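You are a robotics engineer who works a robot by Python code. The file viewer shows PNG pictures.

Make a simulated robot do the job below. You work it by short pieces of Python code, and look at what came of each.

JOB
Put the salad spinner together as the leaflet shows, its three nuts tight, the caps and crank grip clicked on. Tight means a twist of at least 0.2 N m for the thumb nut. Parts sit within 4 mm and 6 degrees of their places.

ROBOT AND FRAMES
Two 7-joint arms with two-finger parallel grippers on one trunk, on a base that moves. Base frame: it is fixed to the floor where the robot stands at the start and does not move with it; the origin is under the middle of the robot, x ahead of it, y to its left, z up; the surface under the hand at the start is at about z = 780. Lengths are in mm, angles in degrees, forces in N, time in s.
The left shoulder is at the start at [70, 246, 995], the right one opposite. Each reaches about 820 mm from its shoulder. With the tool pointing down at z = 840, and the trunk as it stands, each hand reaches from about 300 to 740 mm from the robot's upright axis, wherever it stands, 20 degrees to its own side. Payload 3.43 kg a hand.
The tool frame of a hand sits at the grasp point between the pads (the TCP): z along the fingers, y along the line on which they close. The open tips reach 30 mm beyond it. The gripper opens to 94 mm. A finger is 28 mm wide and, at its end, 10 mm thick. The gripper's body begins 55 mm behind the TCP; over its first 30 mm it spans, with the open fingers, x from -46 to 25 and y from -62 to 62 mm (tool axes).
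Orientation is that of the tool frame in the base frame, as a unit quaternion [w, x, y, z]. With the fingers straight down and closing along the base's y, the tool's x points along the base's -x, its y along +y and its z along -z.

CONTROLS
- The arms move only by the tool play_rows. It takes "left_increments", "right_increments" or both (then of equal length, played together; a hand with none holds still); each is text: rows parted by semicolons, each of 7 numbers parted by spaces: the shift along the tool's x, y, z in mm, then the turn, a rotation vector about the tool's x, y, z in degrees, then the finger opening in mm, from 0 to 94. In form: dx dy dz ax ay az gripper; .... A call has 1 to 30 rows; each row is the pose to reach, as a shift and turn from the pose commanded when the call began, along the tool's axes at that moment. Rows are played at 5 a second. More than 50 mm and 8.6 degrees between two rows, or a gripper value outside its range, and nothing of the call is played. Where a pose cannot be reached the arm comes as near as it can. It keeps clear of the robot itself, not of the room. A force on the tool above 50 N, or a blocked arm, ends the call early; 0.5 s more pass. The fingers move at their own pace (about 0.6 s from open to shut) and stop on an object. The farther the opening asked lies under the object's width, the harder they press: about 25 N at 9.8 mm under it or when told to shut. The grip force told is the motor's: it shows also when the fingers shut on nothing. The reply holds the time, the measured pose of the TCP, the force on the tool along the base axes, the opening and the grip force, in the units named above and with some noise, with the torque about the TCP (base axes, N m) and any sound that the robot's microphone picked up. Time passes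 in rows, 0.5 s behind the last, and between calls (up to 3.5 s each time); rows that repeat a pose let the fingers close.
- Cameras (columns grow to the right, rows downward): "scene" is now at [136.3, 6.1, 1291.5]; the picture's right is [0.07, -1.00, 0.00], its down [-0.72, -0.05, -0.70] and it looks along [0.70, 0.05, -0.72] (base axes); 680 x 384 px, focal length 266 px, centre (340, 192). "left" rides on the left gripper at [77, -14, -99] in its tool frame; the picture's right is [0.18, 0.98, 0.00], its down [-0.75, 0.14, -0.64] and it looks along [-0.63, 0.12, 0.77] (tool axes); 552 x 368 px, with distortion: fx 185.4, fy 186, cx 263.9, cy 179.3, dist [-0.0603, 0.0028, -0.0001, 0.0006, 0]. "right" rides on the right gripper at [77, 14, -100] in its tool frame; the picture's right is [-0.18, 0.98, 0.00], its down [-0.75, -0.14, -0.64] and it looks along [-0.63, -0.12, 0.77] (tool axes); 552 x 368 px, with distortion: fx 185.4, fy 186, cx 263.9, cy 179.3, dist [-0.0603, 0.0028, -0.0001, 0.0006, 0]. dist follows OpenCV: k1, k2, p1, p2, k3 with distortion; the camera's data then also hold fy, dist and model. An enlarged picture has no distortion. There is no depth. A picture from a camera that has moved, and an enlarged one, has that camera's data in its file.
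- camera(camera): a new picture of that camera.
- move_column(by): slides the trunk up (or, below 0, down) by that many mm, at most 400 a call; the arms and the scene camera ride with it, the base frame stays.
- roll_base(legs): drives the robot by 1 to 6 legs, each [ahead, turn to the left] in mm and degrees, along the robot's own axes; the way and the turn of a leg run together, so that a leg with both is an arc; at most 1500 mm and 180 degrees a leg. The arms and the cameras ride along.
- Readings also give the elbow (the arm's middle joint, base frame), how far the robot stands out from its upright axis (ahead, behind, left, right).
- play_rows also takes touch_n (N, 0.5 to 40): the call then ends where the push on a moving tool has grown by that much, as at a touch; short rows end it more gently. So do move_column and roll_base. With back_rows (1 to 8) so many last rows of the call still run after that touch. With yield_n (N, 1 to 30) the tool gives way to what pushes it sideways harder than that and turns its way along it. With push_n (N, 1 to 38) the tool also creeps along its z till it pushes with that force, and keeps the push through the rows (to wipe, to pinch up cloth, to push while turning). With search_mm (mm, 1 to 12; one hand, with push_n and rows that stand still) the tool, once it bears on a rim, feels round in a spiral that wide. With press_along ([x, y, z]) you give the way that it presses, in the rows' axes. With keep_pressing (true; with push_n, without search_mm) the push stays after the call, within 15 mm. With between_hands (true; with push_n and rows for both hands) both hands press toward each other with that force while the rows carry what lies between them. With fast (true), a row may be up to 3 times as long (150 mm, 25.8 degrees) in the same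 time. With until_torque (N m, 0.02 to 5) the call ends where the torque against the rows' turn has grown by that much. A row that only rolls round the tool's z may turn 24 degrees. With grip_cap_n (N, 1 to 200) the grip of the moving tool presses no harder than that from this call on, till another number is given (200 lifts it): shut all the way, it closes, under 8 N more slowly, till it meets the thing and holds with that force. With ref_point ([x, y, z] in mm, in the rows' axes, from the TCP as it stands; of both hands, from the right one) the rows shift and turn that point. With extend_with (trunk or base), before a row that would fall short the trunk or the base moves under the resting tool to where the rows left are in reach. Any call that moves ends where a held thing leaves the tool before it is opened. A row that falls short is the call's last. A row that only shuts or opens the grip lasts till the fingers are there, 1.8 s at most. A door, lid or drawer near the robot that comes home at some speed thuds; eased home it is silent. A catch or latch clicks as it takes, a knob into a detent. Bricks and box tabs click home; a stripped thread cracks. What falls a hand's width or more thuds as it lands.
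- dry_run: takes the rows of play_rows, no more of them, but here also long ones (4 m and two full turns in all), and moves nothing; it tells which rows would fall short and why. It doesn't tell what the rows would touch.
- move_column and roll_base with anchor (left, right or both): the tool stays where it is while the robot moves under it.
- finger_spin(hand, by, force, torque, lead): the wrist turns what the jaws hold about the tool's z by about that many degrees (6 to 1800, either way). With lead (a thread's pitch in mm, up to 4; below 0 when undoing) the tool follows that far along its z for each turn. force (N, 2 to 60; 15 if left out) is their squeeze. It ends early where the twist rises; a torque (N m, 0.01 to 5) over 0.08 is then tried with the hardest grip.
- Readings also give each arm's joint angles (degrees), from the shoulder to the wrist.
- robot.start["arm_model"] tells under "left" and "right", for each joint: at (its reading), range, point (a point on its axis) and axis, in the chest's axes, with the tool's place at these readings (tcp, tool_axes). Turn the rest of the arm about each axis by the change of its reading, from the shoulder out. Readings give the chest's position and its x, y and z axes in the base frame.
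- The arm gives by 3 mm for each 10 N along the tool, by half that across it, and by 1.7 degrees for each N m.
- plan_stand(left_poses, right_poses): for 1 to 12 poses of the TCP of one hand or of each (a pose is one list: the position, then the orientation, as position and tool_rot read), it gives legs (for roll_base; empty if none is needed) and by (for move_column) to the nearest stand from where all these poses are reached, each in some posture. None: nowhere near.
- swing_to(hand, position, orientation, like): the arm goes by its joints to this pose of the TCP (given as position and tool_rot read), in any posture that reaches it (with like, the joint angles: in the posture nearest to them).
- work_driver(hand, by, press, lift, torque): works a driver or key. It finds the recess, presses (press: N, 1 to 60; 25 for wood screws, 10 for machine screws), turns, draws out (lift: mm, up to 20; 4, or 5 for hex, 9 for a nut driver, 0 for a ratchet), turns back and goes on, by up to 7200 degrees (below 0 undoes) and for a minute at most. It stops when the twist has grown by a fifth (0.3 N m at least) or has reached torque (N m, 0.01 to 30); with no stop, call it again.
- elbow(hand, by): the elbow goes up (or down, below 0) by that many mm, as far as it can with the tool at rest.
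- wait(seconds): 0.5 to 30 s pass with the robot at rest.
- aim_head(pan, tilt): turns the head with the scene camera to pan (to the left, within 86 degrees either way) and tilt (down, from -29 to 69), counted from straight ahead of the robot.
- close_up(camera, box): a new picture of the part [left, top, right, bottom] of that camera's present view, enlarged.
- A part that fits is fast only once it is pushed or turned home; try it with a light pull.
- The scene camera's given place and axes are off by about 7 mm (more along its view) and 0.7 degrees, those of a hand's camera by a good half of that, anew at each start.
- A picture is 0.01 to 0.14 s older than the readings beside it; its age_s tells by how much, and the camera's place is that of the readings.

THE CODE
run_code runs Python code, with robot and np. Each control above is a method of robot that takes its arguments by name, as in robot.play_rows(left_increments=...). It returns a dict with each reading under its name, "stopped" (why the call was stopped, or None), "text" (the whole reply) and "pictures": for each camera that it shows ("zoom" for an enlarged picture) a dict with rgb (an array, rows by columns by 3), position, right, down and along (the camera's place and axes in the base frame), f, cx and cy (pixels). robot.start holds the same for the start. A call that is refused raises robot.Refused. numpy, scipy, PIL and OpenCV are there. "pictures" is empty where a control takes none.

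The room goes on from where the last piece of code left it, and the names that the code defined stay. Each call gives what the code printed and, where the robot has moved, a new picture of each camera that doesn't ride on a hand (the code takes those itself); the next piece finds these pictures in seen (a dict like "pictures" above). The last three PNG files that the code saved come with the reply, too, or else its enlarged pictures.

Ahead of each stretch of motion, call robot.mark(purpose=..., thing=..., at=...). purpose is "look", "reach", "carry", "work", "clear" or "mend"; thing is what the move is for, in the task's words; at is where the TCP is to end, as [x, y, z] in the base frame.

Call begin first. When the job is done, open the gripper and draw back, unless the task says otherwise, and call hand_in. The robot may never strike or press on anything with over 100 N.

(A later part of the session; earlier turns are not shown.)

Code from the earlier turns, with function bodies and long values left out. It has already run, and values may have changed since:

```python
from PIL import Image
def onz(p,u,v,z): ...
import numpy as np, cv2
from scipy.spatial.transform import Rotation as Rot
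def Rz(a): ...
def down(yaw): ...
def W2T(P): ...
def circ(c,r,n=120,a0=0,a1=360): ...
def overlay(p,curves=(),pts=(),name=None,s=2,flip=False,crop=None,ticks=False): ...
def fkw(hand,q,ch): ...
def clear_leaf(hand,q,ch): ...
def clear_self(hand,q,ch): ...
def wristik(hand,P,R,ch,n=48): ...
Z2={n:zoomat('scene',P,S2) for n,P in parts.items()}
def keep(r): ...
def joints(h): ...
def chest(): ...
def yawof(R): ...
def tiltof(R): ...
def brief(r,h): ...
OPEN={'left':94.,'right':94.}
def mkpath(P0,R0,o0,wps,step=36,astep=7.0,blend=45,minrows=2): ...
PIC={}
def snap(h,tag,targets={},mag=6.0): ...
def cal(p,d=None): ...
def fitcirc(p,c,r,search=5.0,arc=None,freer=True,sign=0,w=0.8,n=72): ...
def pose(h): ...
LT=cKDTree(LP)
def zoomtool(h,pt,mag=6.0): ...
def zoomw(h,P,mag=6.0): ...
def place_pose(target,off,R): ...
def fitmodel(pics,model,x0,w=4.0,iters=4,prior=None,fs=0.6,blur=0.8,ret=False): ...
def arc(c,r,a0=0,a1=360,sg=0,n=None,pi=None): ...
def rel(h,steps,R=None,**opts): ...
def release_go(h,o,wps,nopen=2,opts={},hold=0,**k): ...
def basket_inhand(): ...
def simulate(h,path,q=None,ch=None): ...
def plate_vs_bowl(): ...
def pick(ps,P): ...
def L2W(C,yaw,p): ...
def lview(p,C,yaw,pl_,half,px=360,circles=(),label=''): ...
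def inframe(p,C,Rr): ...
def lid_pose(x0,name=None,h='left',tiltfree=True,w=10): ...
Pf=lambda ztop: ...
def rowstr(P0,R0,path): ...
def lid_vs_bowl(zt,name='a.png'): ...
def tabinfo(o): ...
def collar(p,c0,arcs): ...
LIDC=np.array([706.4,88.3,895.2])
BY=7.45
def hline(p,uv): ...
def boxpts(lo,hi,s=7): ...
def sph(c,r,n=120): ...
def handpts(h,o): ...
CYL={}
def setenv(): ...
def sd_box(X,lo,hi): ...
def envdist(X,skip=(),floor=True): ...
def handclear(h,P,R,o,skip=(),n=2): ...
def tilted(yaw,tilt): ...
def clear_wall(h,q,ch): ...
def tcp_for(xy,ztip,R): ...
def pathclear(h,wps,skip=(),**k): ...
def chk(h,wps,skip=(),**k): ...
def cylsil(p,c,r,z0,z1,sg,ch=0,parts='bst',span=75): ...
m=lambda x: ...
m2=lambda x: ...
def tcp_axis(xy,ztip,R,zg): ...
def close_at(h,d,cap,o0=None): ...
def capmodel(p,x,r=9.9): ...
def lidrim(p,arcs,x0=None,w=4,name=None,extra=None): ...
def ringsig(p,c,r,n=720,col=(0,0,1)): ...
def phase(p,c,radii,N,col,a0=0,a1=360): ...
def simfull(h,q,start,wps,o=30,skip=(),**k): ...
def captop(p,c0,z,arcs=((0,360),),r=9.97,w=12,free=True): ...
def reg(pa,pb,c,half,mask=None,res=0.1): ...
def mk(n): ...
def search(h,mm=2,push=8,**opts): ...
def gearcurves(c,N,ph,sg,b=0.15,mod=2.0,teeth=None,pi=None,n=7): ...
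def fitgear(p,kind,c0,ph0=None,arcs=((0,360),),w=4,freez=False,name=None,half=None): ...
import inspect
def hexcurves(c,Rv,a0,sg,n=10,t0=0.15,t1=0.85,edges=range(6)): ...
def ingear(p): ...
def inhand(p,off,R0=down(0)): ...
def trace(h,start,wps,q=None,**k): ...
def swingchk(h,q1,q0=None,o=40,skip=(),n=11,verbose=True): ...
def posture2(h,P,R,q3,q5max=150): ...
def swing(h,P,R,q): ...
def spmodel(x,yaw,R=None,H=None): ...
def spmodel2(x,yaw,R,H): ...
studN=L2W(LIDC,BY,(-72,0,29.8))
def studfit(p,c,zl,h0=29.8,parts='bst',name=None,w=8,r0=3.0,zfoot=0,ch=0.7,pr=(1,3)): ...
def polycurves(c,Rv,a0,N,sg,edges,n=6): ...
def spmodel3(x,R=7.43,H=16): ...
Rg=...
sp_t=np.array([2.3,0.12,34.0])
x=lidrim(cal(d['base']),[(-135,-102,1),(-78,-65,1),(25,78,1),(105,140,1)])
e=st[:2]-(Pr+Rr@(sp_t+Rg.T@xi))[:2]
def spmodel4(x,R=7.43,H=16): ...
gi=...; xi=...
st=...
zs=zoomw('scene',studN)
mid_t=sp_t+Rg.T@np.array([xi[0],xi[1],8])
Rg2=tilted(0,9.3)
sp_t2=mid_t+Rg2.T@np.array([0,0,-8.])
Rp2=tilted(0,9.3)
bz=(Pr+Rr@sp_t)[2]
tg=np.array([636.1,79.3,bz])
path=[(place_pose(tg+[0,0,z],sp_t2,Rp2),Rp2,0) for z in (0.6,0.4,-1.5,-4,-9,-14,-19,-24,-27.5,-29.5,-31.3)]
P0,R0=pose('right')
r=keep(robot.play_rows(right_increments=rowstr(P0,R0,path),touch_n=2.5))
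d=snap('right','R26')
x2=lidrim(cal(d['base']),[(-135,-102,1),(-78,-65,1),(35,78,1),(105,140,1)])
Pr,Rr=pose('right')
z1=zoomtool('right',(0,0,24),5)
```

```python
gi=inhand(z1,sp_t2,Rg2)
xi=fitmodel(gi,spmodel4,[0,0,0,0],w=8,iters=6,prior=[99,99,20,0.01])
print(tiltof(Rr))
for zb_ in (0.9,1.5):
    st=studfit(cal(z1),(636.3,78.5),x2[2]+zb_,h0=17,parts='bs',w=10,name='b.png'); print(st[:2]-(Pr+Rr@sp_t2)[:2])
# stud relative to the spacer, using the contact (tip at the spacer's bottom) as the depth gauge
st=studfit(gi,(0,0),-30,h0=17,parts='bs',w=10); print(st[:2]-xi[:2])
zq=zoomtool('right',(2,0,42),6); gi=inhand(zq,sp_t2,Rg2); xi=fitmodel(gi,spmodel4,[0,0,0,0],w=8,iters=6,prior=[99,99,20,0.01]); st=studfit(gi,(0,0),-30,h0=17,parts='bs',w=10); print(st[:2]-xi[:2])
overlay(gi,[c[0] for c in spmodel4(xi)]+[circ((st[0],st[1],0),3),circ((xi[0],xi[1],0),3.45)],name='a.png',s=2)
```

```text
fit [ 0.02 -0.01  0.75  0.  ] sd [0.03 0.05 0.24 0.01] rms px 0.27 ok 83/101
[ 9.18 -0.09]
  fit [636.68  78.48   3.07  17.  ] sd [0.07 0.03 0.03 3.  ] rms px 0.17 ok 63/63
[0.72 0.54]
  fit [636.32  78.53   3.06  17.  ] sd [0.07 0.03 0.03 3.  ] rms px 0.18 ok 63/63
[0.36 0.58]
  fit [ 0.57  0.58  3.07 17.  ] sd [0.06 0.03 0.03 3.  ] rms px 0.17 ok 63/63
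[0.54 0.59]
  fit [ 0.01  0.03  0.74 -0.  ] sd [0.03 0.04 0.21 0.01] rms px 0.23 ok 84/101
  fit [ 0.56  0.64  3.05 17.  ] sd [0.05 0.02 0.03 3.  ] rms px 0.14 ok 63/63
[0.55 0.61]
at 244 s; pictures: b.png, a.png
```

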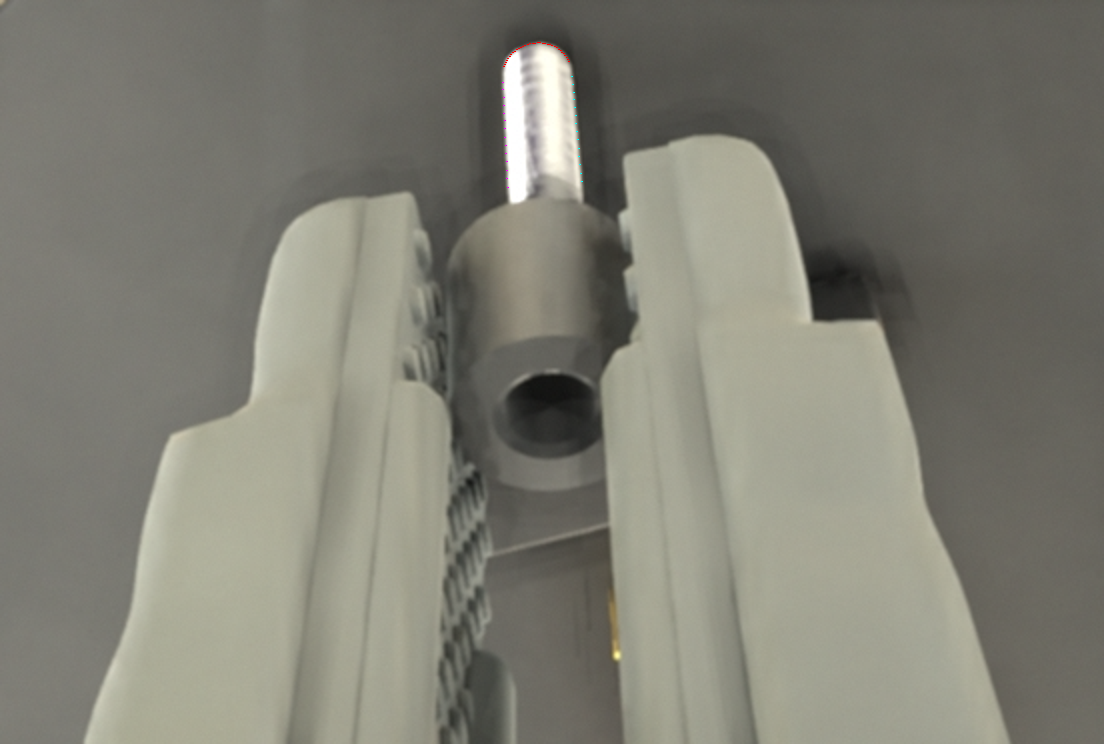

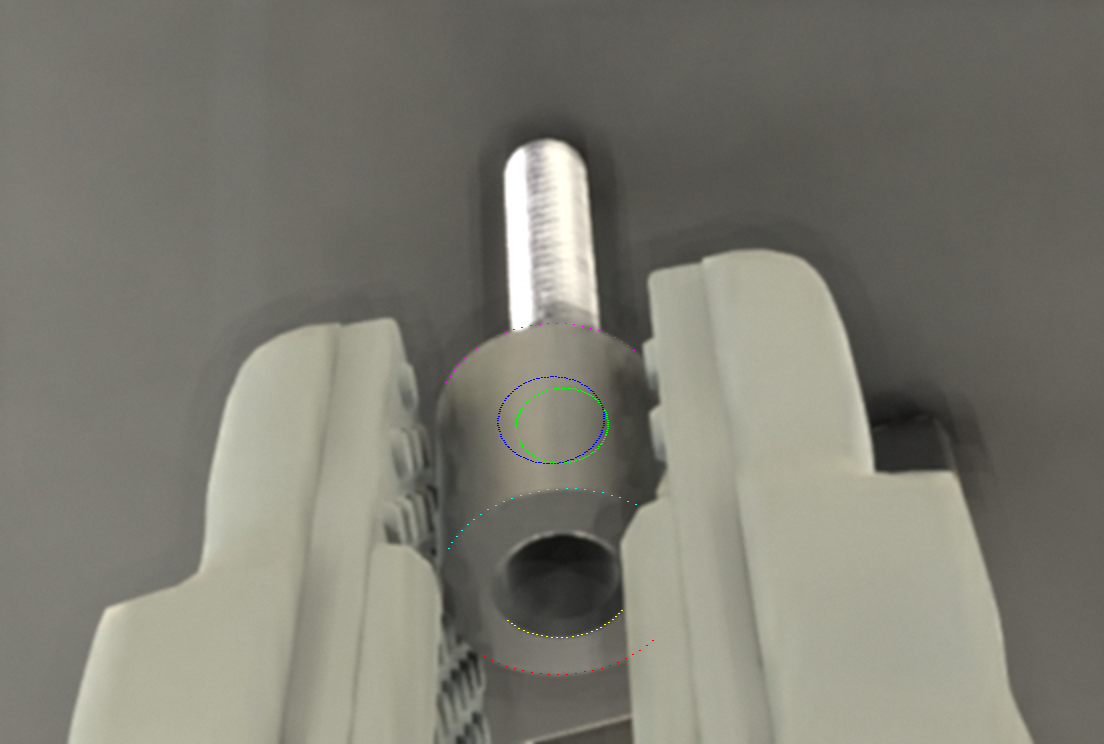

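```python
r=rel('right',[(0.5,0.5,z) for z in (0.3,0.2,-1.5,-4,-9,-14,-19,-24,-27.5,-29.5,-31.3)],touch_n=2.5)
d=snap('right','R26'); x2=lidrim(cal(d['base']),[(-135,-102,1),(-78,-65,1),(35,78,1),(105,140,1)])
Pr,Rr=pose('right'); print('bottom',Pr+Rr@sp_t2, Rz(BY).T@(Pr+Rr@sp_t2-x2))
z1=zoomtool('right',(0,0,30),5); d['st']=z1
Image.fromarray(z1['rgb']).resize((1104,736),Image.BICUBIC).save('b.png')
```

```text
t=246.2 right P=[633.5  77.5 931.9] yaw=-0.3 tilt=[ 9.25 -0.14] open=14.2 grip=3.7 F=[-1.4, 1.4, -0.3] T=[0.03, -0.02, 0.0] q=[114.4, -15.2, 50.8, 92.8, -56.6, -57.8, 122.6] chestz=1240.1 stopped=stopped in row 11 (right hand): the force on the tool changed by as much as was asked; the commanded pose now lies on the row's line, as far along as the tool got
   >> right joints allow a turn about the tool's z of: [30.0, -310.0]
   >> stops so far: 1
   >> stopped in row 11 (right hand): the force on the tool changed by as much as was asked; the commanded pose now lies on the row's line, as far along as the tool got
  fit [707.53  88.54 893.82] sd [0.29 0.2  0.41] rms px 0.25 ok 44/60
bottom [636.26  79.08 898.56] [-71.9   -0.14   4.74]
at 246 s; pictures: scene, b.png
```

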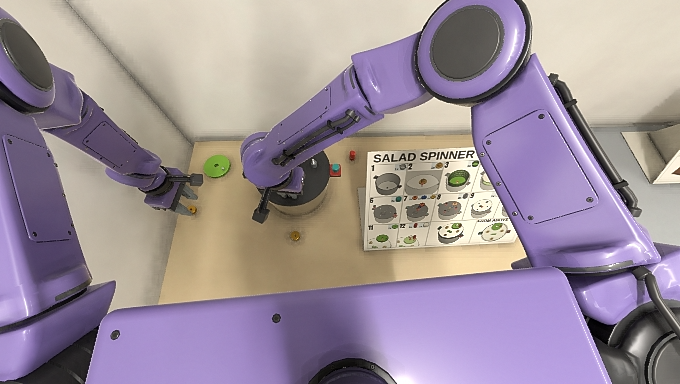

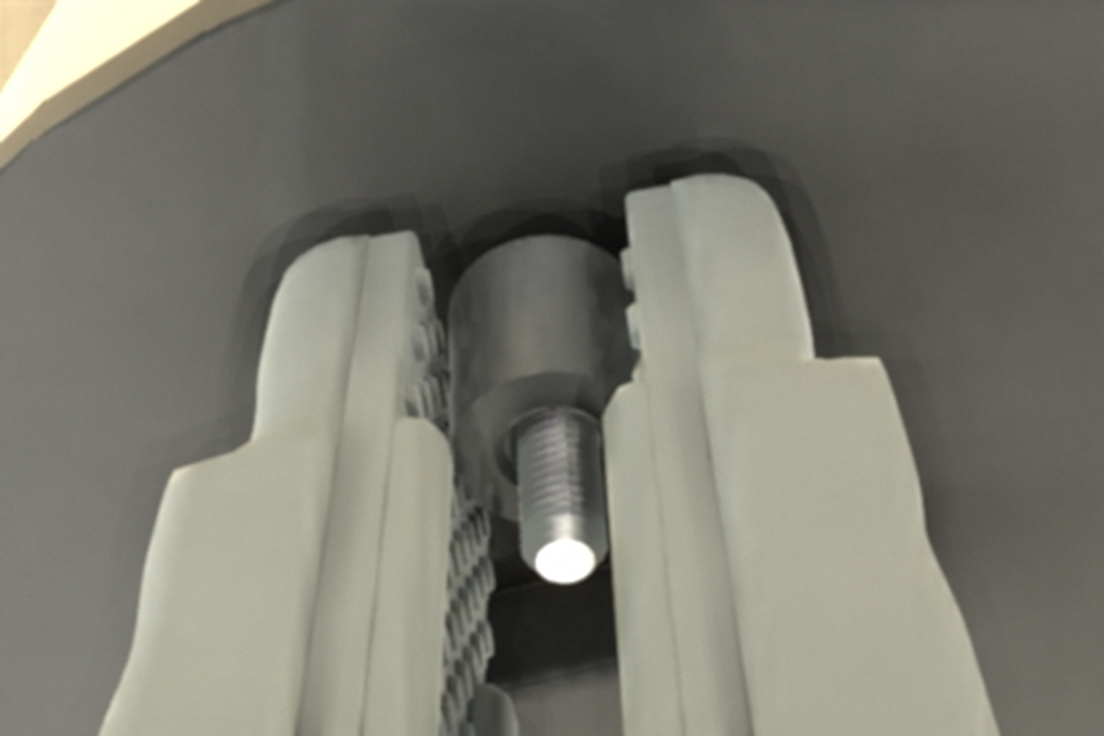

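```python
r=rel('right',[(-0.2,0.2,z) for z in (-1,-2.2,-3.2,-4.0)],touch_n=2.5)
d=snap('right','R26'); x2=lidrim(cal(d['base']),[(-135,-102,1),(-78,-65,1),(35,78,1),(105,140,1)])
Pr,Rr=pose('right'); print('bottom',Pr+Rr@sp_t2, Rz(BY).T@(Pr+Rr@sp_t2-x2))
print(Z2['cover']['position'],Z2['cover'].get('cam'))
Image.fromarray(Z2['cover']['rgb']).resize((1360,768),Image.BICUBIC).save('a.png'); Image.fromarray(PIC['L18']['cover']['rgb']).resize((1104,736),Image.BICUBIC).save('b.png')
print([ (k,list(v.keys())) for k,v in PIC.items() if 'cover' in v])
```

```text
t=247.8 right P=[633.4  77.4 930. ] yaw=-0.3 tilt=[ 9.25 -0.14] open=14.2 grip=4.4 F=[-0.9, 0.7, 0.9] T=[0.0, 0.0, -0.02] q=[111.7, -13.8, 52.2, 92.4, -59.4, -60.3, 124.5] chestz=1241.2 stopped=stopped in row 4 (right hand): the force on the tool changed by as much as was asked; the commanded pose now lies on the row's line, as far along as the tool got
   >> right joints allow a turn about the tool's z of: [50.0, -310.0]
   >> stops so far: 1
   >> stopped in row 4 (right hand): the force on the tool changed by as much as was asked; the commanded pose now lies on the row's line, as far along as the tool got
  fit [706.79  87.71 895.52] sd [0.3 0.2 0.4] rms px 0.23 ok 45/60
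bottom [635.75  78.81 897.44] [-71.59   0.38   1.93]
[ 112.7   -5.3 1390.2] scene
[('L18', ['base', 'yellow', 'spacer', 'white', 'cover'])]
at 248 s; pictures: scene, a.png, b.png
```

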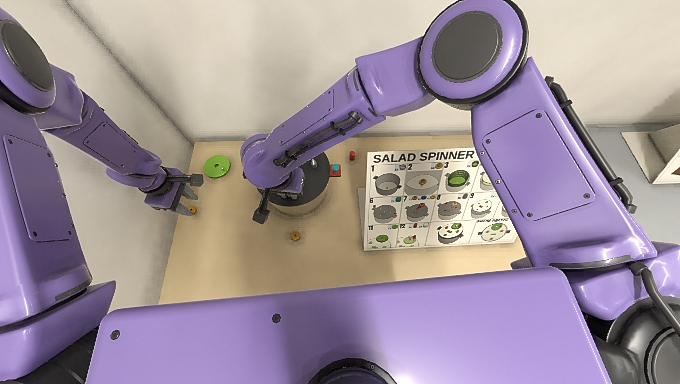

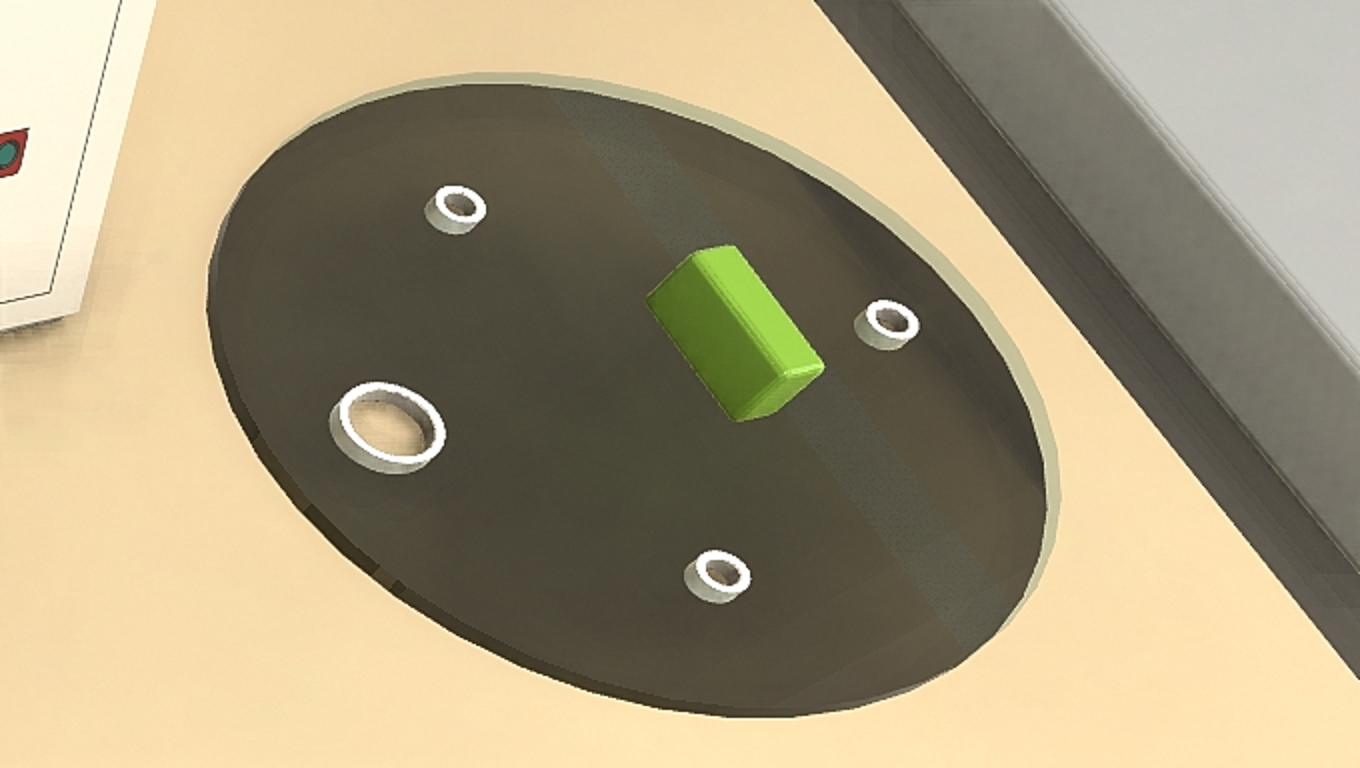

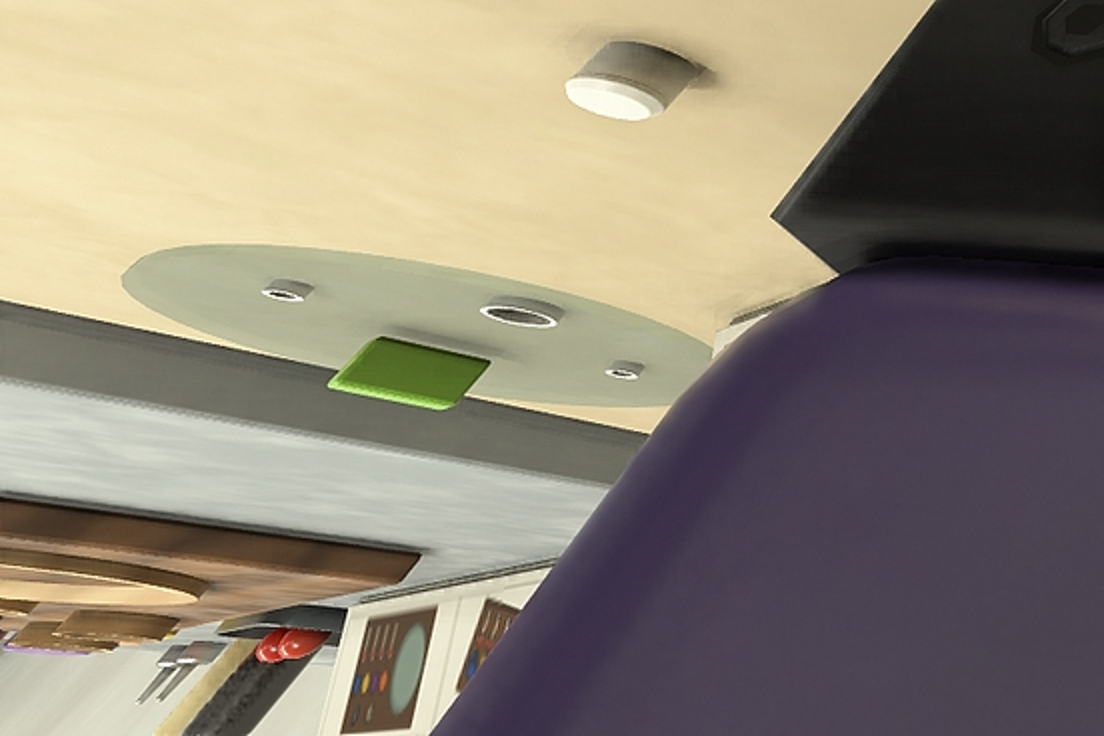

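```python
del CYL['sp1']; CYL['spN']=(studN[0],studN[1],7.5,895,911.5)
g=cal(Z2['cover']); px=lambda u,v:((u+.5)/2-.5,(v+.5)/2-.5)
H={n:onz(g,*px(*uv),784) for n,uv in dict(N=(892,318),A=(460,203),B=(723,570),O=(393,423)).items()}
for n in H:
    c=fitcirc(g,H[n],10 if n=='O' else 3.7,search=1.5,sign=1); H[n]=c[0]; print(n,c)
ax=H['O']-H['N']; CY=np.degrees(np.arctan2(ax[1],ax[0])); print(CY,np.linalg.norm(ax),np.linalg.norm(H['A']-H['B']))
CC=H['O']-Rz(CY)@np.array([65.2,0,0]); print(CC)
for n in H: print(n,Rz(CY).T@(H[n]-CC))
for zt in (800,804,808):
    print(zt,[ (Rz(CY).T@(onz(g,*px(*uv),zt)-CC)).round(1) for uv in ((698,251),(735,245),(824,367),(786,376))])
print('base',[ (Rz(CY).T@(onz(g,*px(*uv),784)-CC)).round(1) for uv in ((646,298),(736,421),(775,415))])
print(fitcirc(g,np.array([CC[0],CC[1],784]),100,search=3,arc=(250,350)))
print(W2T(CC))
```

```text
N (array([ 586.42, -736.54,  784.  ]), np.float64(3.7720848013667854), 0.10211348716027224, 1.0)
A (array([ 631.72, -645.48,  784.  ]), np.float64(3.787988824996698), 0.0849771437731331, 1.0)
B (array([ 517.18, -661.99,  784.  ]), np.float64(3.7940390066032568), 0.0954467396810587, 1.0)
O (array([ 566.92, -601.45,  784.  ]), np.float64(10.036927992338374), 0.11393569272873745, 1.0)
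98.21712956749953 136.5004075161735 115.72105666067465
[ 576.23 -665.98  784.  ]
N [-71.3  -0.    0. ]
A [ 12.36 -57.85   0.  ]
B [12.38 57.88  0.  ]
O [65.2  0.   0. ]
800 [array([-17.2, -20.2,  16. ]), array([-27. , -19.8,  16. ]), array([-26.2,  18.4,  16. ]), array([-15.9,  18.7,  16. ])]
804 [array([-12.2, -17.6,  20. ]), array([-21.9, -17.2,  20. ]), array([-21.1,  20.7,  20. ]), array([-10.9,  21. ,  20. ])]
808 [array([ -7.2, -15. ,  24. ]), array([-16.8, -14.6,  24. ]), array([-16.1,  23.1,  24. ]), array([-5.9, 23.4, 24. ])]
base [array([-16.3, -20.2,   0. ]), array([-16.2,  18.8,   0. ]), array([-26.4,  19.4,   0. ])]
(array([ 576.23, -665.42,  784.  ]), np.float64(97.70264366133857), 0.1238111751084892, 1.0)
[ 472.76 -743.01  784.  ]
at 248 s; pictures: none, as the robot has not moved
```

```python
ch=chest(); HC=CC+Rz(CY)@np.array([-21.3,0,0]); Pgc=np.array([HC[0],HC[1],817.5]); print(Pgc)
Rgc=down(CY+90); Rpc=down(BY+90); Ppc=L2W(LIDC,BY,(-21.3,0,16+37.5)); print(Ppc)
for nm,P,R in (('grasp',Pgc,Rgc),('above',Pgc+[30,10,280],Rgc),('place',Ppc,Rpc),('over',Ppc+[0,0,60],Rpc)):
    S=sorted([q for q in wristik('right',P,R,ch,n=96) if abs(q[4])<150 and q[5]<=0],key=lambda q:q[2])
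    print(nm)
    for q in [q for q in S if -45<q[2]<60][::4]: print('   ',q.round(),clear_self('right',q,ch),clear_leaf('right',q,ch))
```

```text
[ 579.28 -687.06  817.5 ]
[685.28  85.54 948.7 ]
grasp
above
place
    [121. -22.  38.  79. -17. -53. -11.] 188 (68, 'cam')
    [112. -14.  48.  79. -35. -61.   1.] 208 (68, 'cam')
    [104.  -7.  58.  79. -48. -71.  10.] 221 (68, 'cam')
over
    [130. -21.  40.  82.  -9. -58. -13.] 173 (89, 'cam')
    [121. -12.  50.  82. -27. -66.   0.] 197 (89, 'cam')
at 248 s; pictures: none, as the robot has not moved
```

```python
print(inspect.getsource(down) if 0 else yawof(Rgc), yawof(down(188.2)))
for yy in (8.2,98.2,188.2,-81.8):
    S=sorted([q for q in wristik('right',Pgc,down(yy),ch,n=96)],key=lambda q:(q[5]>0,q[2]))
    print('grasp',yy,len(S))
    for q in S[::max(1,len(S)//10)]: print('   ',q.round(),clear_self('right',q,ch),clear_leaf('right',q,ch))
for yy in (-82.55,):
    S=sorted([q for q in wristik('right',Ppc,down(yy),ch,n=96)],key=lambda q:(q[5]>0,q[2]))
    print('place',yy,len(S))
    for q in S[::max(1,len(S)//10)]: print('   ',q.round(),clear_self('right',q,ch),clear_leaf('right',q,ch))
```

```text
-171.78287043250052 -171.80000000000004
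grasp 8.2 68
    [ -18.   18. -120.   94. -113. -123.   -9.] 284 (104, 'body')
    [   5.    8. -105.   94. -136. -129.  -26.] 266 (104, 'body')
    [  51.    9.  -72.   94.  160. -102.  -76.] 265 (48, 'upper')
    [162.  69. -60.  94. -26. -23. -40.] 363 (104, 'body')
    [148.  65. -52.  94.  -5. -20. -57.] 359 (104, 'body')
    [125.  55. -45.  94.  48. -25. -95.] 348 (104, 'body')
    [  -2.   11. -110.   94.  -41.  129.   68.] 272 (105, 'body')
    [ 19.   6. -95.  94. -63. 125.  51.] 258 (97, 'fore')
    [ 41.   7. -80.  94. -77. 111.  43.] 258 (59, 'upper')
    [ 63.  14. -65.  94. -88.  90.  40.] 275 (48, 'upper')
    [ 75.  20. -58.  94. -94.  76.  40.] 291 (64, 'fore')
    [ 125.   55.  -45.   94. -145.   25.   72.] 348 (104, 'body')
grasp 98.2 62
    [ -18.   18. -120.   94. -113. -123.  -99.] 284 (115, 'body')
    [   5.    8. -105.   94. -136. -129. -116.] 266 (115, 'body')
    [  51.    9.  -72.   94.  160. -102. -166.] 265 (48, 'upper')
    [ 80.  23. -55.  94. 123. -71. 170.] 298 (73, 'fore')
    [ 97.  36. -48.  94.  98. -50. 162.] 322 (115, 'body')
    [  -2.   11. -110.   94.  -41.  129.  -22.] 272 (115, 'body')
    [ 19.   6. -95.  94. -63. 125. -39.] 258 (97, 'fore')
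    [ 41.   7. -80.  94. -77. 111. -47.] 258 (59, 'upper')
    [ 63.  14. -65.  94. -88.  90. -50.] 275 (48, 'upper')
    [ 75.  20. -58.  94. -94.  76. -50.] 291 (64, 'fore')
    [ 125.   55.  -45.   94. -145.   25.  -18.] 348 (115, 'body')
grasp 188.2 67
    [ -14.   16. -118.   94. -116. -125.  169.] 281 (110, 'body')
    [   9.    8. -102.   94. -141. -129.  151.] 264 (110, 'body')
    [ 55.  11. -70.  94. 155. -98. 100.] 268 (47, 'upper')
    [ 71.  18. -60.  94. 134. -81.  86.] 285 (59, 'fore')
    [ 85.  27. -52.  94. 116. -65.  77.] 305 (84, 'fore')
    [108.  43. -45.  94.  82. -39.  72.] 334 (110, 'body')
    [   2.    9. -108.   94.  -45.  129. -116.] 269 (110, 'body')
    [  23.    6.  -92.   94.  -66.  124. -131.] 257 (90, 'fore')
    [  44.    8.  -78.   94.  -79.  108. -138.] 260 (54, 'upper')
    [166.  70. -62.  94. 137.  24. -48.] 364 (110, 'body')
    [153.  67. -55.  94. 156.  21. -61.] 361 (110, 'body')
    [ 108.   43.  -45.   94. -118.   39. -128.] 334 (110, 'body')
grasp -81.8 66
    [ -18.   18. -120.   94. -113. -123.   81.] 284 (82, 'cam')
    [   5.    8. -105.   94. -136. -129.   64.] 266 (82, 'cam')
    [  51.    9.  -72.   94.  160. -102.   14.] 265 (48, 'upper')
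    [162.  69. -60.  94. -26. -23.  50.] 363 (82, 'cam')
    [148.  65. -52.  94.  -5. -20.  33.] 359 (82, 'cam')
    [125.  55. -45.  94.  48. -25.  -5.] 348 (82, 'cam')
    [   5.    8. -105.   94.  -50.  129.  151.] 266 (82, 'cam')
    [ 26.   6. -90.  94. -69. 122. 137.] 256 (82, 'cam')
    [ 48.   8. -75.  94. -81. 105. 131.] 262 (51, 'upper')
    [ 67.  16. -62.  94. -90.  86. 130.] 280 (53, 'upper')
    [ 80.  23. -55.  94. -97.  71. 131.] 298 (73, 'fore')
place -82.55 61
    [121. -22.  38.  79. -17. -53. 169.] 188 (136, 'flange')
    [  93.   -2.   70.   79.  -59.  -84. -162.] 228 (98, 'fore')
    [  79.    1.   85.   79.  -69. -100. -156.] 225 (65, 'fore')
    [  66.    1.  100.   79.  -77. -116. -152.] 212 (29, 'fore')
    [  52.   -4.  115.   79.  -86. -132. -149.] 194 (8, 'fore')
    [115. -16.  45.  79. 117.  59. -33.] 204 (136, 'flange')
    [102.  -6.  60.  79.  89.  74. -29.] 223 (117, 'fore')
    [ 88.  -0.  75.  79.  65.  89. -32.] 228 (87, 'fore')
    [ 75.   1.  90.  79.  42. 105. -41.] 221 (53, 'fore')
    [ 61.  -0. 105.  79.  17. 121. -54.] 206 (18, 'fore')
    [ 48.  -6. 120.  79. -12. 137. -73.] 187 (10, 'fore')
at 248 s; pictures: none, as the robot has not moved
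```

```python
Pr,Rr=pose('right')
wpsA=[(Pr+[0,0,60],None,28),((720,20,1090),down(-15),None),((790,-200,1115),down(-60),None),((770,-450,1115),down(-110),None),((640,-670,1060),down(-160),None),(Pgc+[0,0,120],Rgc,None),(Pgc+[0,0,45],Rgc,30)]
qA=trace('right',(Pr,Rr),wpsA,step=48,astep=8.3)
simfull('right',joints('right'),(Pr,Rr),wpsA,o=28,skip=('studN','spN'),step=48,astep=8.3)
```

```text
[633.  79. 953.] [114. -12.  54.  94. -57. -63. 124.] 163 (115, 'body') 238 0.0
    [640.  74. 991.] [118.  -9.  58.  96. -53. -66. 123.] 152 (114, 'body') 232 0.0
    [ 665.   58. 1027.] [120.  -2.  59.  95. -45. -71. 121.] 174 (102, 'body') 202 0.0
    [ 693.   38. 1059.] [121.   3.  60.  94. -39. -76. 119.] 200 (101, 'body') 169 0.0
    [ 719.   11. 1085.] [123.   9.  60.  93. -33. -80. 118.] 207 (106, 'body') 138 0.0
    [ 734.  -24. 1095.] [126.  14.  57.  96. -32. -80. 122.] 207 (104, 'body') 127 0.0
    [ 747.  -64. 1100.] [129.  20.  53. 100. -32. -79. 126.] 208 (105, 'body') 117 0.0
    [ 759. -104. 1104.] [132.  25.  49. 103. -32. -79. 130.] 212 (110, 'body') 107 0.0
    [ 772. -144. 1109.] [135.  30.  45. 104. -32. -79. 134.] 219 (115, 'body') 98 0.0
    [ 783. -184. 1113.] [139.  35.  41. 106. -32. -80. 137.] 227 (119, 'body') 91 0.0
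    [ 787. -224. 1115.] [143.  40.  36. 107. -33. -81. 141.] 234 (120, 'body') 92 0.0
    [ 785. -265. 1115.] [148.  45.  30. 110. -34. -82. 146.] 242 (118, 'body') 100 0.0
    [ 782. -305. 1115.] [153.  50.  24. 112. -35. -84. 150.] 251 (116, 'body') 109 0.0
    [ 778. -346. 1115.] [160.  55.  17. 113. -37. -86. 155.] 262 (115, 'body') 120 0.0
    [ 775. -387. 1115.] [168.  60.   9. 112. -38. -89. 159.] 275 (114, 'body') 130 0.0
    [ 771. -427. 1114.] [ 168.   74.   13.  109.  -41. -105.  172.] 302 (113, 'body') 126 8.0
    [ 759. -465. 1110.] [ 168.   70.    8.  103.  -37. -105.  172.] 313 (108, 'body') 110 30.5
    [ 739. -502. 1102.] [168.  60.  -3. 100. -32. -98. 172.] 309 (95, 'body') 103 51.8
    [ 718. -538. 1093.] [168.  20. -40. 113.   4. -53. 119.] 242 (99, 'body') 176 0.0
    [ 697. -573. 1084.] [168.  22. -46. 112.   5. -52. 120.] 253 (109, 'body') 197 0.0
    [ 676. -609. 1075.] [169.  24. -52. 111.   6. -51. 121.] 265 (115, 'cam') 219 0.0
    [ 655. -644. 1065.] [168.  27. -57. 108.   7. -50. 122.] 280 (131, 'cam') 243 0.0
    [ 633. -669. 1042.] [168.  31. -62. 106.   8. -47. 123.] 293 (144, 'cam') 267 0.0
    [ 611. -678. 1002.] [166.  36. -64. 107.   7. -40. 121.] 304 (143, 'cam') 290 0.0
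    [ 591. -684.  960.] [164.  42. -65. 106.   6. -34. 120.] 318 (148, 'cam') 312 0.0
    [ 580. -687.  914.] [161.  49. -65. 104.   5. -28. 119.] 334 (146, 'body') 324 0.0
    [ 579. -687.  879.] [157.  55. -61. 101.   3. -25. 119.] 344 (133, 'body') 324 0.0
    [ 579. -687.  862.] [155.  57. -59.  99.   2. -23. 119.] 349 (126, 'body') 324 0.0
28 {'leaf': (99, 'body'), 'own': 152, 'wall': 91, 'err': 28.5, 'q': array([156.,  58., -60.,  99.,   1., -23., 120.])} body (84.8, 'handle', 936) fingers (8.3, 'bowl', 936)
at 248 s; pictures: none, as the robot has not moved
```

```python
def swingmin(h,q0,q1,n=13,extra=None):
    ch=chest(); L=W=S=999; tl=0; zmin=9999; ex=999
    for s in np.linspace(0,1,n):
        q=np.array(q0)+(np.array(q1)-np.array(q0))*s; P,R,_,_=fkw(h,q,ch)
        tips=np.array([P+R@np.array([x,y,30.]) for x in (-14,14) for y in (-26,26)])
        L=min(L,clear_leaf(h,q,ch)[0],LT.query(tips)[0].min()); W=min(W,clear_wall(h,q,ch)); S=min(S,clear_self(h,q,ch)); tl=max(tl,np.degrees(np.arccos(-R[2,2]))); zmin=min(zmin,P[2])
        if extra is not None: ex=min(ex,envdist(extra@R.T+P)[0][0])
    return dict(leaf=round(L),wall=W,own=S,tilt=round(tl),zmin=round(zmin),ex=ex)
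q0=simulate('right',mkpath(Pr,Rr,28,[(Pr+[0,0,65],None,None)]))['q']
qg=posture2('right',Pgc+[0,0,60],Rgc,-48); 
cand=[q for q in wristik('right',Pgc+[0,0,60],Rgc,ch,n=240) if abs(q[4])<110 and q[5]<0]
for q in sorted(cand,key=lambda q:q[0])[::3]: print(q.round(),clear_leaf('right',q,ch))
qg=min(cand,key=lambda q:abs(q[0]-122)); print('qg',qg.round())
for Pv in ((800,-250,1110),(790,-350,1120),(760,-430,1130),(780,-300,1140)):
    for yv in (-90,):
        for q3 in (-15,0,15):
            try: qv=posture2('right',np.array(Pv,float),down(yv),q3)
            except ValueError: continue
            print(Pv,qv.round(),swingmin('right',q0,qv),swingmin('right',qv,qg))
```

```text
[ 97.  26. -59. 101. 107. -65.  76.] (122, 'fore')
[110.  33. -56. 101.  90. -51.  74.] (132, 'body')
[138.  48. -56. 101.  45. -29.  89.] (132, 'body')
[150.  53. -59. 101.  17. -25. 108.] (132, 'body')
[159.  56. -62. 101.  -1. -25. 122.] (132, 'body')
[167.  58. -65. 101. -15. -26. 133.] (132, 'body')
qg [119.  38. -55. 101.  78. -42.  75.]
code190:6: RuntimeWarning: invalid value encountered in arccos
  L=min(L,clear_leaf(h,q,ch)[0],LT.query(tips)[0].min()); W=min(W,clear_wall(h,q,ch)); S=min(S,clear_self(h,q,ch)); tl=max(tl,np.degrees(np.arccos(-R[2,2]))); zmin=min(zmin,P[2])
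(800, -250, 1110) [153. -20. -15. 106.  48. -64.  95.] {'leaf': -19, 'wall': 84, 'own': 145, 'tilt': 24, 'zmin': 967, 'ex': 999} {'leaf': -27, 'wall': 74, 'own': 165, 'tilt': 15, 'zmin': 877, 'ex': 999}
(800, -250, 1110) [156.   2.   0. 106.  13. -58. 118.] {'leaf': 17, 'wall': 84, 'own': 145, 'tilt': 14, 'zmin': 991, 'ex': 999} {'leaf': -31, 'wall': 80, 'own': 186, 'tilt': 18, 'zmin': 877, 'ex': 999}
(800, -250, 1110) [153.  24.  15. 106. -17. -66. 144.] {'leaf': 42, 'wall': 78, 'own': 145, 'tilt': 13, 'zmin': 994, 'ex': 999} {'leaf': -44, 'wall': 84, 'own': 216, 'tilt': 27, 'zmin': 871, 'ex': 999}
(790, -350, 1120) [160.   4. -15. 109.  18. -58. 100.] {'leaf': 6, 'wall': 93, 'own': 145, 'tilt': 18, 'zmin': 987, 'ex': 999} {'leaf': -31, 'wall': 109, 'own': 193, 'tilt': 16, 'zmin': 877, 'ex': 999}
(790, -350, 1120) [163.  31.   0. 109. -17. -67. 132.] {'leaf': 41, 'wall': 75, 'own': 145, 'tilt': 17, 'zmin': 994, 'ex': 999} {'leaf': -35, 'wall': 109, 'own': 232, 'tilt': 27, 'zmin': 874, 'ex': 999}
(790, -350, 1120) [160.  52.  15. 109. -34. -84. 152.] {'leaf': 51, 'wall': 69, 'own': 145, 'tilt': 18, 'zmin': 994, 'ex': 999} {'leaf': -35, 'wall': 109, 'own': 263, 'tilt': 40, 'zmin': 865, 'ex': 999}
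(760, -430, 1130) [169.  16. -22. 113.   3. -60. 101.] {'leaf': 19, 'wall': 88, 'own': 145, 'tilt': 21, 'zmin': 993, 'ex': 999} {'leaf': -11, 'wall': 150, 'own': 217, 'tilt': 18, 'zmin': 877, 'ex': 999}
(760, -430, 1130) [169.  16. -22. 113.   3. -60. 101.] {'leaf': 19, 'wall': 88, 'own': 145, 'tilt': 21, 'zmin': 993, 'ex': 999} {'leaf': -11, 'wall': 150, 'own': 217, 'tilt': 18, 'zmin': 877, 'ex': 999}
(760, -430, 1130) [ 169.   86.   22.  113.  -40. -122.  168.] {'leaf': 52, 'wall': 69, 'own': 145, 'tilt': 23, 'zmin': 994, 'ex': 999} {'leaf': -33, 'wall': 147, 'own': 261, 'tilt': 62, 'zmin': 859, 'ex': 999}
(780, -300, 1140) [161. -10. -15. 111.  35. -64.  97.] {'leaf': -3, 'wall': 105, 'own': 145, 'tilt': 22, 'zmin': 980, 'ex': 999} {'leaf': -31, 'wall': 100, 'own': 165, 'tilt': 16, 'zmin': 877, 'ex': 999}
(780, -300, 1140) [164.  16.   0. 111.  -1. -64. 126.] {'leaf': 36, 'wall': 93, 'own': 145, 'tilt': 16, 'zmin': 994, 'ex': 999} {'leaf': -34, 'wall': 109, 'own': 198, 'tilt': 23, 'zmin': 877, 'ex': 999}
(780, -300, 1140) [161.  39.  15. 111. -24. -77. 150.] {'leaf': 51, 'wall': 84, 'own': 145, 'tilt': 17, 'zmin': 994, 'ex': 999} {'leaf': -39, 'wall': 111, 'own': 233, 'tilt': 36, 'zmin': 869, 'ex': 999}
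at 248 s; pictures: none, as the robot has not moved
```

```python
wpsA=[(Pr+[0,0,60],None,28),((740,10,1050),down(-10),None),((820,-190,1060),down(-45),None),((815,-430,1075),down(-90),None),((740,-660,1060),down(-140),None),(Pgc+[25,-15,130],Rgc,None),(Pgc+[0,0,45],Rgc,30)]
qA=trace('right',(Pr,Rr),wpsA,step=48,astep=8.3)
simfull('right',joints('right'),(Pr,Rr),wpsA,o=28,skip=('studN','spN'),step=48,astep=8.3)
```

```text
[633.  79. 952.] [114. -12.  54.  94. -57. -62. 124.] 163 (115, 'body') 238 0.0
    [642.  73. 989.] [118.  -9.  57.  96. -53. -66. 122.] 155 (111, 'body') 230 0.0
    [ 675.   52. 1014.] [118.  -2.  58.  95. -47. -70. 118.] 183 (89, 'body') 194 0.0
    [ 710.   29. 1033.] [118.   4.  58.  92. -42. -74. 113.] 211 (78, 'body') 153 0.0
    [ 741.   -2. 1048.] [118.  10.  57.  91. -38. -77. 111.] 221 (74, 'body') 118 0.0
    [ 761.  -43. 1053.] [121.  16.  54.  94. -38. -77. 114.] 223 (71, 'body') 104 0.0
    [ 778.  -86. 1055.] [123.  22.  51.  97. -38. -76. 117.] 228 (76, 'body') 91 0.0
    [ 796. -129. 1057.] [125.  28.  47.  98. -39. -76. 119.] 236 (81, 'body') 77 0.0
    [ 811. -173. 1059.] [127.  33.  44.  99. -39. -77. 121.] 245 (87, 'body') 65 0.0
    [ 819. -216. 1062.] [130.  39.  40. 100. -39. -77. 125.] 253 (87, 'body') 62 0.0
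    [ 819. -258. 1064.] [134.  44.  35. 103. -40. -78. 129.] 260 (84, 'body') 67 0.0
    [ 818. -301. 1067.] [139.  50.  30. 104. -41. -79. 133.] 269 (82, 'body') 73 0.0
    [ 817. -344. 1070.] [144.  55.  25. 104. -42. -81. 137.] 280 (80, 'body') 80 0.0
    [ 816. -387. 1072.] [149.  60.  20. 103. -43. -84. 141.] 293 (80, 'body') 87 0.0
    [ 812. -429. 1074.] [156.  65.  14. 102. -44. -88. 145.] 306 (78, 'body') 99 0.0
    [ 803. -467. 1073.] [165.  70.   6. 102. -46. -92. 150.] 318 (74, 'body') 115 0.0
    [ 791. -503. 1070.] [ 166.   91.   18.  101.  -52. -115.  167.] 335 (69, 'body') 123 0.0
    [ 779. -540. 1068.] [ 137.   96.   49.  100.  -53. -119.  171.] 342 (68, 'body') 132 0.0
    [ 767. -577. 1065.] [  99.   98.   84.   98.  -53. -114.  171.] 351 (75, 'body') 141 0.0
    [ 755. -614. 1063.] [  83.  101.   98.   95.  -53. -110.  171.] 360 (91, 'body') 151 0.0
    [ 740. -646. 1057.] [  68.  105.  108.   92.  -52. -104.  170.] 366 (108, 'body') 165 0.0
    [ 714. -668. 1038.] [ 56. 110. 111.  93. -51. -93. 170.] 367 (119, 'body') 190 0.0
    [ 680. -679. 1010.] [ 55. 115. 104.  97. -53. -84. 171.] 363 (123, 'cam') 223 0.0
    [ 646. -689.  982.] [ 47. 119. 101.  99. -53. -72. 171.] 359 (135, 'cam') 258 0.0
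    [ 615. -697.  951.] [ 40. 121.  98. 100. -52. -60. 171.] 357 (148, 'body') 291 0.0
    [ 594. -696.  911.] [ 40. 119.  91. 100. -55. -52. 170.] 358 (143, 'body') 311 0.0
    [ 584. -690.  878.] [ 40. 116.  87. 100. -58. -46. 169.] 360 (132, 'body') 320 0.0
    [ 579. -687.  862.] [ 39. 115.  85.  99. -60. -44. 169.] 361 (126, 'body') 324 0.0
28 {'leaf': (68, 'body'), 'own': 155, 'wall': 62, 'err': 0.0, 'q': array([ 36., 115.,  87.,  99., -58., -42., 168.])} body (63.9, 'leaflet', 1053) fingers (-0.9, 'leaflet', 1069)
at 248 s; pictures: none, as the robot has not moved
```

```python
q0=simulate('right',mkpath(Pr,Rr,28,[(Pr+[0,0,60],None,None),(Pr+[70,-20,110],None,None)]))['q']; print(q0)
Pv=np.array([815,-240,1085.]); Rv=down(-60)
for q3 in (0,8):
    qv=posture2('right',Pv,Rv,q3); print(qv.round(),swingmin('right',q0,qv))
    wpsA=[((815,-450,1095),down(-100),None),((735,-660,1090),down(-145),None),(Pgc+[25,-15,140],Rgc,None),(Pgc+[0,0,45],Rgc,30)]
    qA=trace('right',(Pv,Rv),wpsA,q=qv,step=48,astep=8.3)
    simfull('right',qv,(Pv,Rv),wpsA,o=28,step=48,astep=8.3)
```

```text
[119.  -1.  59.  91. -47. -73. 113.]
[150.   0.   0. 102.  14. -56.  87.] {'leaf': 38, 'wall': 68, 'own': 193, 'tilt': 10, 'zmin': 1019, 'ex': 999}
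    [ 815. -259. 1086.] [151.   1.  -2. 103.  15. -56.  87.] 195 (100, 'body') 70 0.0
    [ 815. -296. 1088.] [152.   3.  -7. 104.  16. -55.  89.] 199 (99, 'body') 75 0.0
    [ 815. -339. 1090.] [152.   5. -12. 104.  16. -56.  91.] 207 (98, 'body') 81 0.0
    [ 815. -381. 1092.] [153.   8. -18. 104.  17. -56.  93.] 217 (98, 'body') 88 0.0
    [ 814. -424. 1094.] [152.  10. -23. 102.  18. -57.  96.] 229 (98, 'body') 97 0.0
    [ 808. -465. 1094.] [153.  12. -28. 101.  19. -58.  98.] 239 (96, 'body') 105 0.0
    [ 795. -503. 1094.] [153.  14. -33. 100.  20. -58. 100.] 248 (93, 'body') 113 0.0
    [ 780. -542. 1093.] [153.  17. -38.  99.  21. -59. 103.] 257 (92, 'body') 125 0.0
    [ 766. -580. 1092.] [153.  19. -43.  97.  22. -59. 105.] 269 (99, 'body') 137 0.0
    [ 751. -618. 1091.] [153.  22. -47.  94.  24. -61. 108.] 282 (115, 'body') 151 0.0
    [ 734. -649. 1084.] [152.  25. -51.  92.  26. -61. 111.] 293 (129, 'body') 169 0.0
    [ 703. -670. 1058.] [152.  28. -55.  95.  26. -56. 111.] 299 (133, 'body') 199 0.0
    [ 671. -681. 1025.] [152.  31. -58.  98.  27. -50. 110.] 304 (136, 'cam') 232 0.0
    [ 639. -691.  992.] [151.  35. -60. 100.  28. -44. 109.] 311 (144, 'cam') 265 0.0
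    [ 610. -698.  956.] [150.  40. -62. 101.  29. -38. 108.] 322 (152, 'body') 296 0.0
    [ 592. -695.  912.] [148.  46. -60. 101.  28. -31. 104.] 333 (144, 'body') 313 0.0
    [ 583. -690.  878.] [145.  51. -57. 100.  27. -26. 102.] 340 (132, 'body') 321 0.0
    [ 579. -687.  862.] [144.  53. -56.  99.  26. -24. 101.] 343 (126, 'body') 324 0.0
18 {'leaf': (92, 'body'), 'own': 195, 'wall': 70, 'err': 0.0, 'q': array([145.,  54., -56.,  99.,  24., -24., 102.])} body (81.0, 'backwall', 1085) fingers (14.7, 'leaflet', 1093)
[149.  12.   8. 102.  -4. -58. 101.] {'leaf': 55, 'wall': 68, 'own': 202, 'tilt': 9, 'zmin': 1033, 'ex': 999}
    [ 815. -259. 1086.] [151.  13.   6. 103.  -3. -58. 102.] 209 (100, 'body') 70 0.0
    [ 815. -296. 1088.] [152.  15.   1. 104.  -3. -57. 103.] 215 (99, 'body') 75 0.0
    [ 815. -339. 1090.] [154.  17.  -5. 104.  -2. -57. 105.] 222 (98, 'body') 81 0.0
    [ 815. -381. 1092.] [156.  19. -11. 104.  -1. -58. 107.] 232 (98, 'body') 88 0.0
    [ 814. -424. 1094.] [156.  21. -16. 102.   0. -59. 109.] 243 (98, 'body') 97 0.0
    [ 808. -465. 1094.] [158.  23. -21. 101.   1. -59. 111.] 253 (96, 'body') 105 0.0
    [ 795. -503. 1094.] [159.  24. -27. 100.   2. -59. 114.] 261 (93, 'body') 113 0.0
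    [ 780. -542. 1093.] [160.  26. -32.  99.   3. -59. 116.] 270 (92, 'body') 125 0.0
    [ 766. -580. 1092.] [161.  28. -37.  97.   5. -60. 118.] 281 (99, 'body') 137 0.0
    [ 751. -618. 1091.] [161.  30. -42.  94.   7. -61. 120.] 293 (115, 'body') 151 0.0
    [ 734. -649. 1084.] [161.  32. -47.  92.   9. -61. 123.] 303 (129, 'body') 169 0.0
    [ 703. -670. 1058.] [161.  34. -52.  95.   9. -56. 123.] 308 (133, 'body') 199 0.0
    [ 671. -681. 1025.] [161.  36. -56.  98.   9. -49. 123.] 312 (136, 'cam') 232 0.0
    [ 639. -691.  992.] [161.  40. -60. 100.   9. -43. 122.] 318 (144, 'cam') 265 0.0
    [ 610. -698.  956.] [160.  44. -62. 101.   9. -37. 122.] 328 (152, 'body') 296 0.0
    [ 592. -695.  912.] [158.  50. -62. 101.   7. -30. 119.] 339 (144, 'body') 313 0.0
    [ 583. -690.  878.] [155.  55. -60. 100.   5. -25. 118.] 345 (132, 'body') 321 0.0
    [ 579. -687.  862.] [154.  57. -59.  99.   4. -23. 117.] 348 (126, 'body') 324 0.0
18 {'leaf': (92, 'body'), 'own': 209, 'wall': 70, 'err': 0.0, 'q': array([155.,  57., -59.,  99.,   2., -23., 118.])} body (81.0, 'backwall', 1085) fingers (14.7, 'leaflet', 1093)
at 248 s; pictures: none, as the robot has not moved
```

```python
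P1=Pr+[85,-20,135]
wps=[(Pr+[0,0,60],None,28),(P1,down(-5),None)]
OPEN['right']=28
ok=chk('right',wps,skip=('studN','spN'),step=42)
q0=simulate('right',mkpath(Pr,Rr,28,wps))['q']; qv=posture2('right',Pv,Rv,4); sm=swingmin('right',q0,qv); print(sm)
if ok and sm['leaf']>45:
    robot.mark(purpose='clear',thing='spacer',at=[float(v) for v in P1])
    r=release_go('right',28,wps,nopen=2,step=42)
    sm=swingmin('right',joints('right'),qv); print(sm)
    if r['stopped'] is None and sm['leaf']>35:
        robot.mark(purpose='reach',thing='cover, by its green handle',at=[float(v) for v in Pgc])
        r=swing('right',Pv,Rv,qv)
        zs=zoomw('scene',(LIDC[0],LIDC[1],905),5.5); PIC['S16']={'lid':zs}; Image.fromarray(zs['rgb']).resize((1360,768),Image.BICUBIC).save('c.png')
        wpsA=[((818,-450,1100),down(-100),None),((745,-675,1103),down(-145),None),(Pgc+[25,-15,140],Rgc,None),(Pgc+[0,0,45],Rgc,30)]
        chk('right',wpsA,step=48,astep=8.3)
else: OPEN['right']=0
```

```text
(6, {'leaf': (111, 'body'), 'own': 154, 'wall': 132, 'err': 0.0, 'q': array([117.,   1.,  62.,  83., -34., -82., 109.])}, 'every row is in reach') ('body', (89.0, 'handle', 0), 'fingers', (9.9, 'handle', 0))
{'leaf': 48, 'wall': 68, 'own': 200, 'tilt': 7, 'zmin': 1046, 'ex': 999}
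t=250.1 right P=[ 718.6   56.1 1064.7] yaw=-4.9 tilt=[ 0.1  -0.23] open=28.1 grip=0.1 F=[0.9, -0.4, 0.4] T=[-0.01, 0.01, 0.0] q=[116.6, 1.0, 61.9, 83.1, -34.7, -81.9, 109.2] chestz=1241.9 stopped=None
   >> right joints allow a turn about the tool's z of: [80.0, -330.0]
   >> stops so far: 1
   leaflet clearance (121, 'body')
{'leaf': 48, 'wall': 68, 'own': 200, 'tilt': 7, 'zmin': 1045, 'ex': 999}
t=252.1 right P=[ 814.5 -241.1 1084.9] yaw=-60.0 tilt=[ 0.1  -0.06] open=28.1 grip=0.0 F=[-1.2, -0.4, 0.1] T=[0.02, 0.06, -0.02] q=[150.1, 6.2, 4.0, 102.5, 5.1, -56.2, 93.6] chestz=1241.5 stopped=None
   >> stops so far: 1
   wall 69 leaf (101, 'body')
(18, {'leaf': (101, 'body'), 'own': 202, 'wall': 69, 'err': 0.0, 'q': array([149.,  55., -57.,  99.,  13., -23., 110.])}, 'every row is in reach') ('body', (81.8, 'backwall', 0), 'fingers', (23.8, 'leaflet', 6))
at 252 s; pictures: scene, c.png
```

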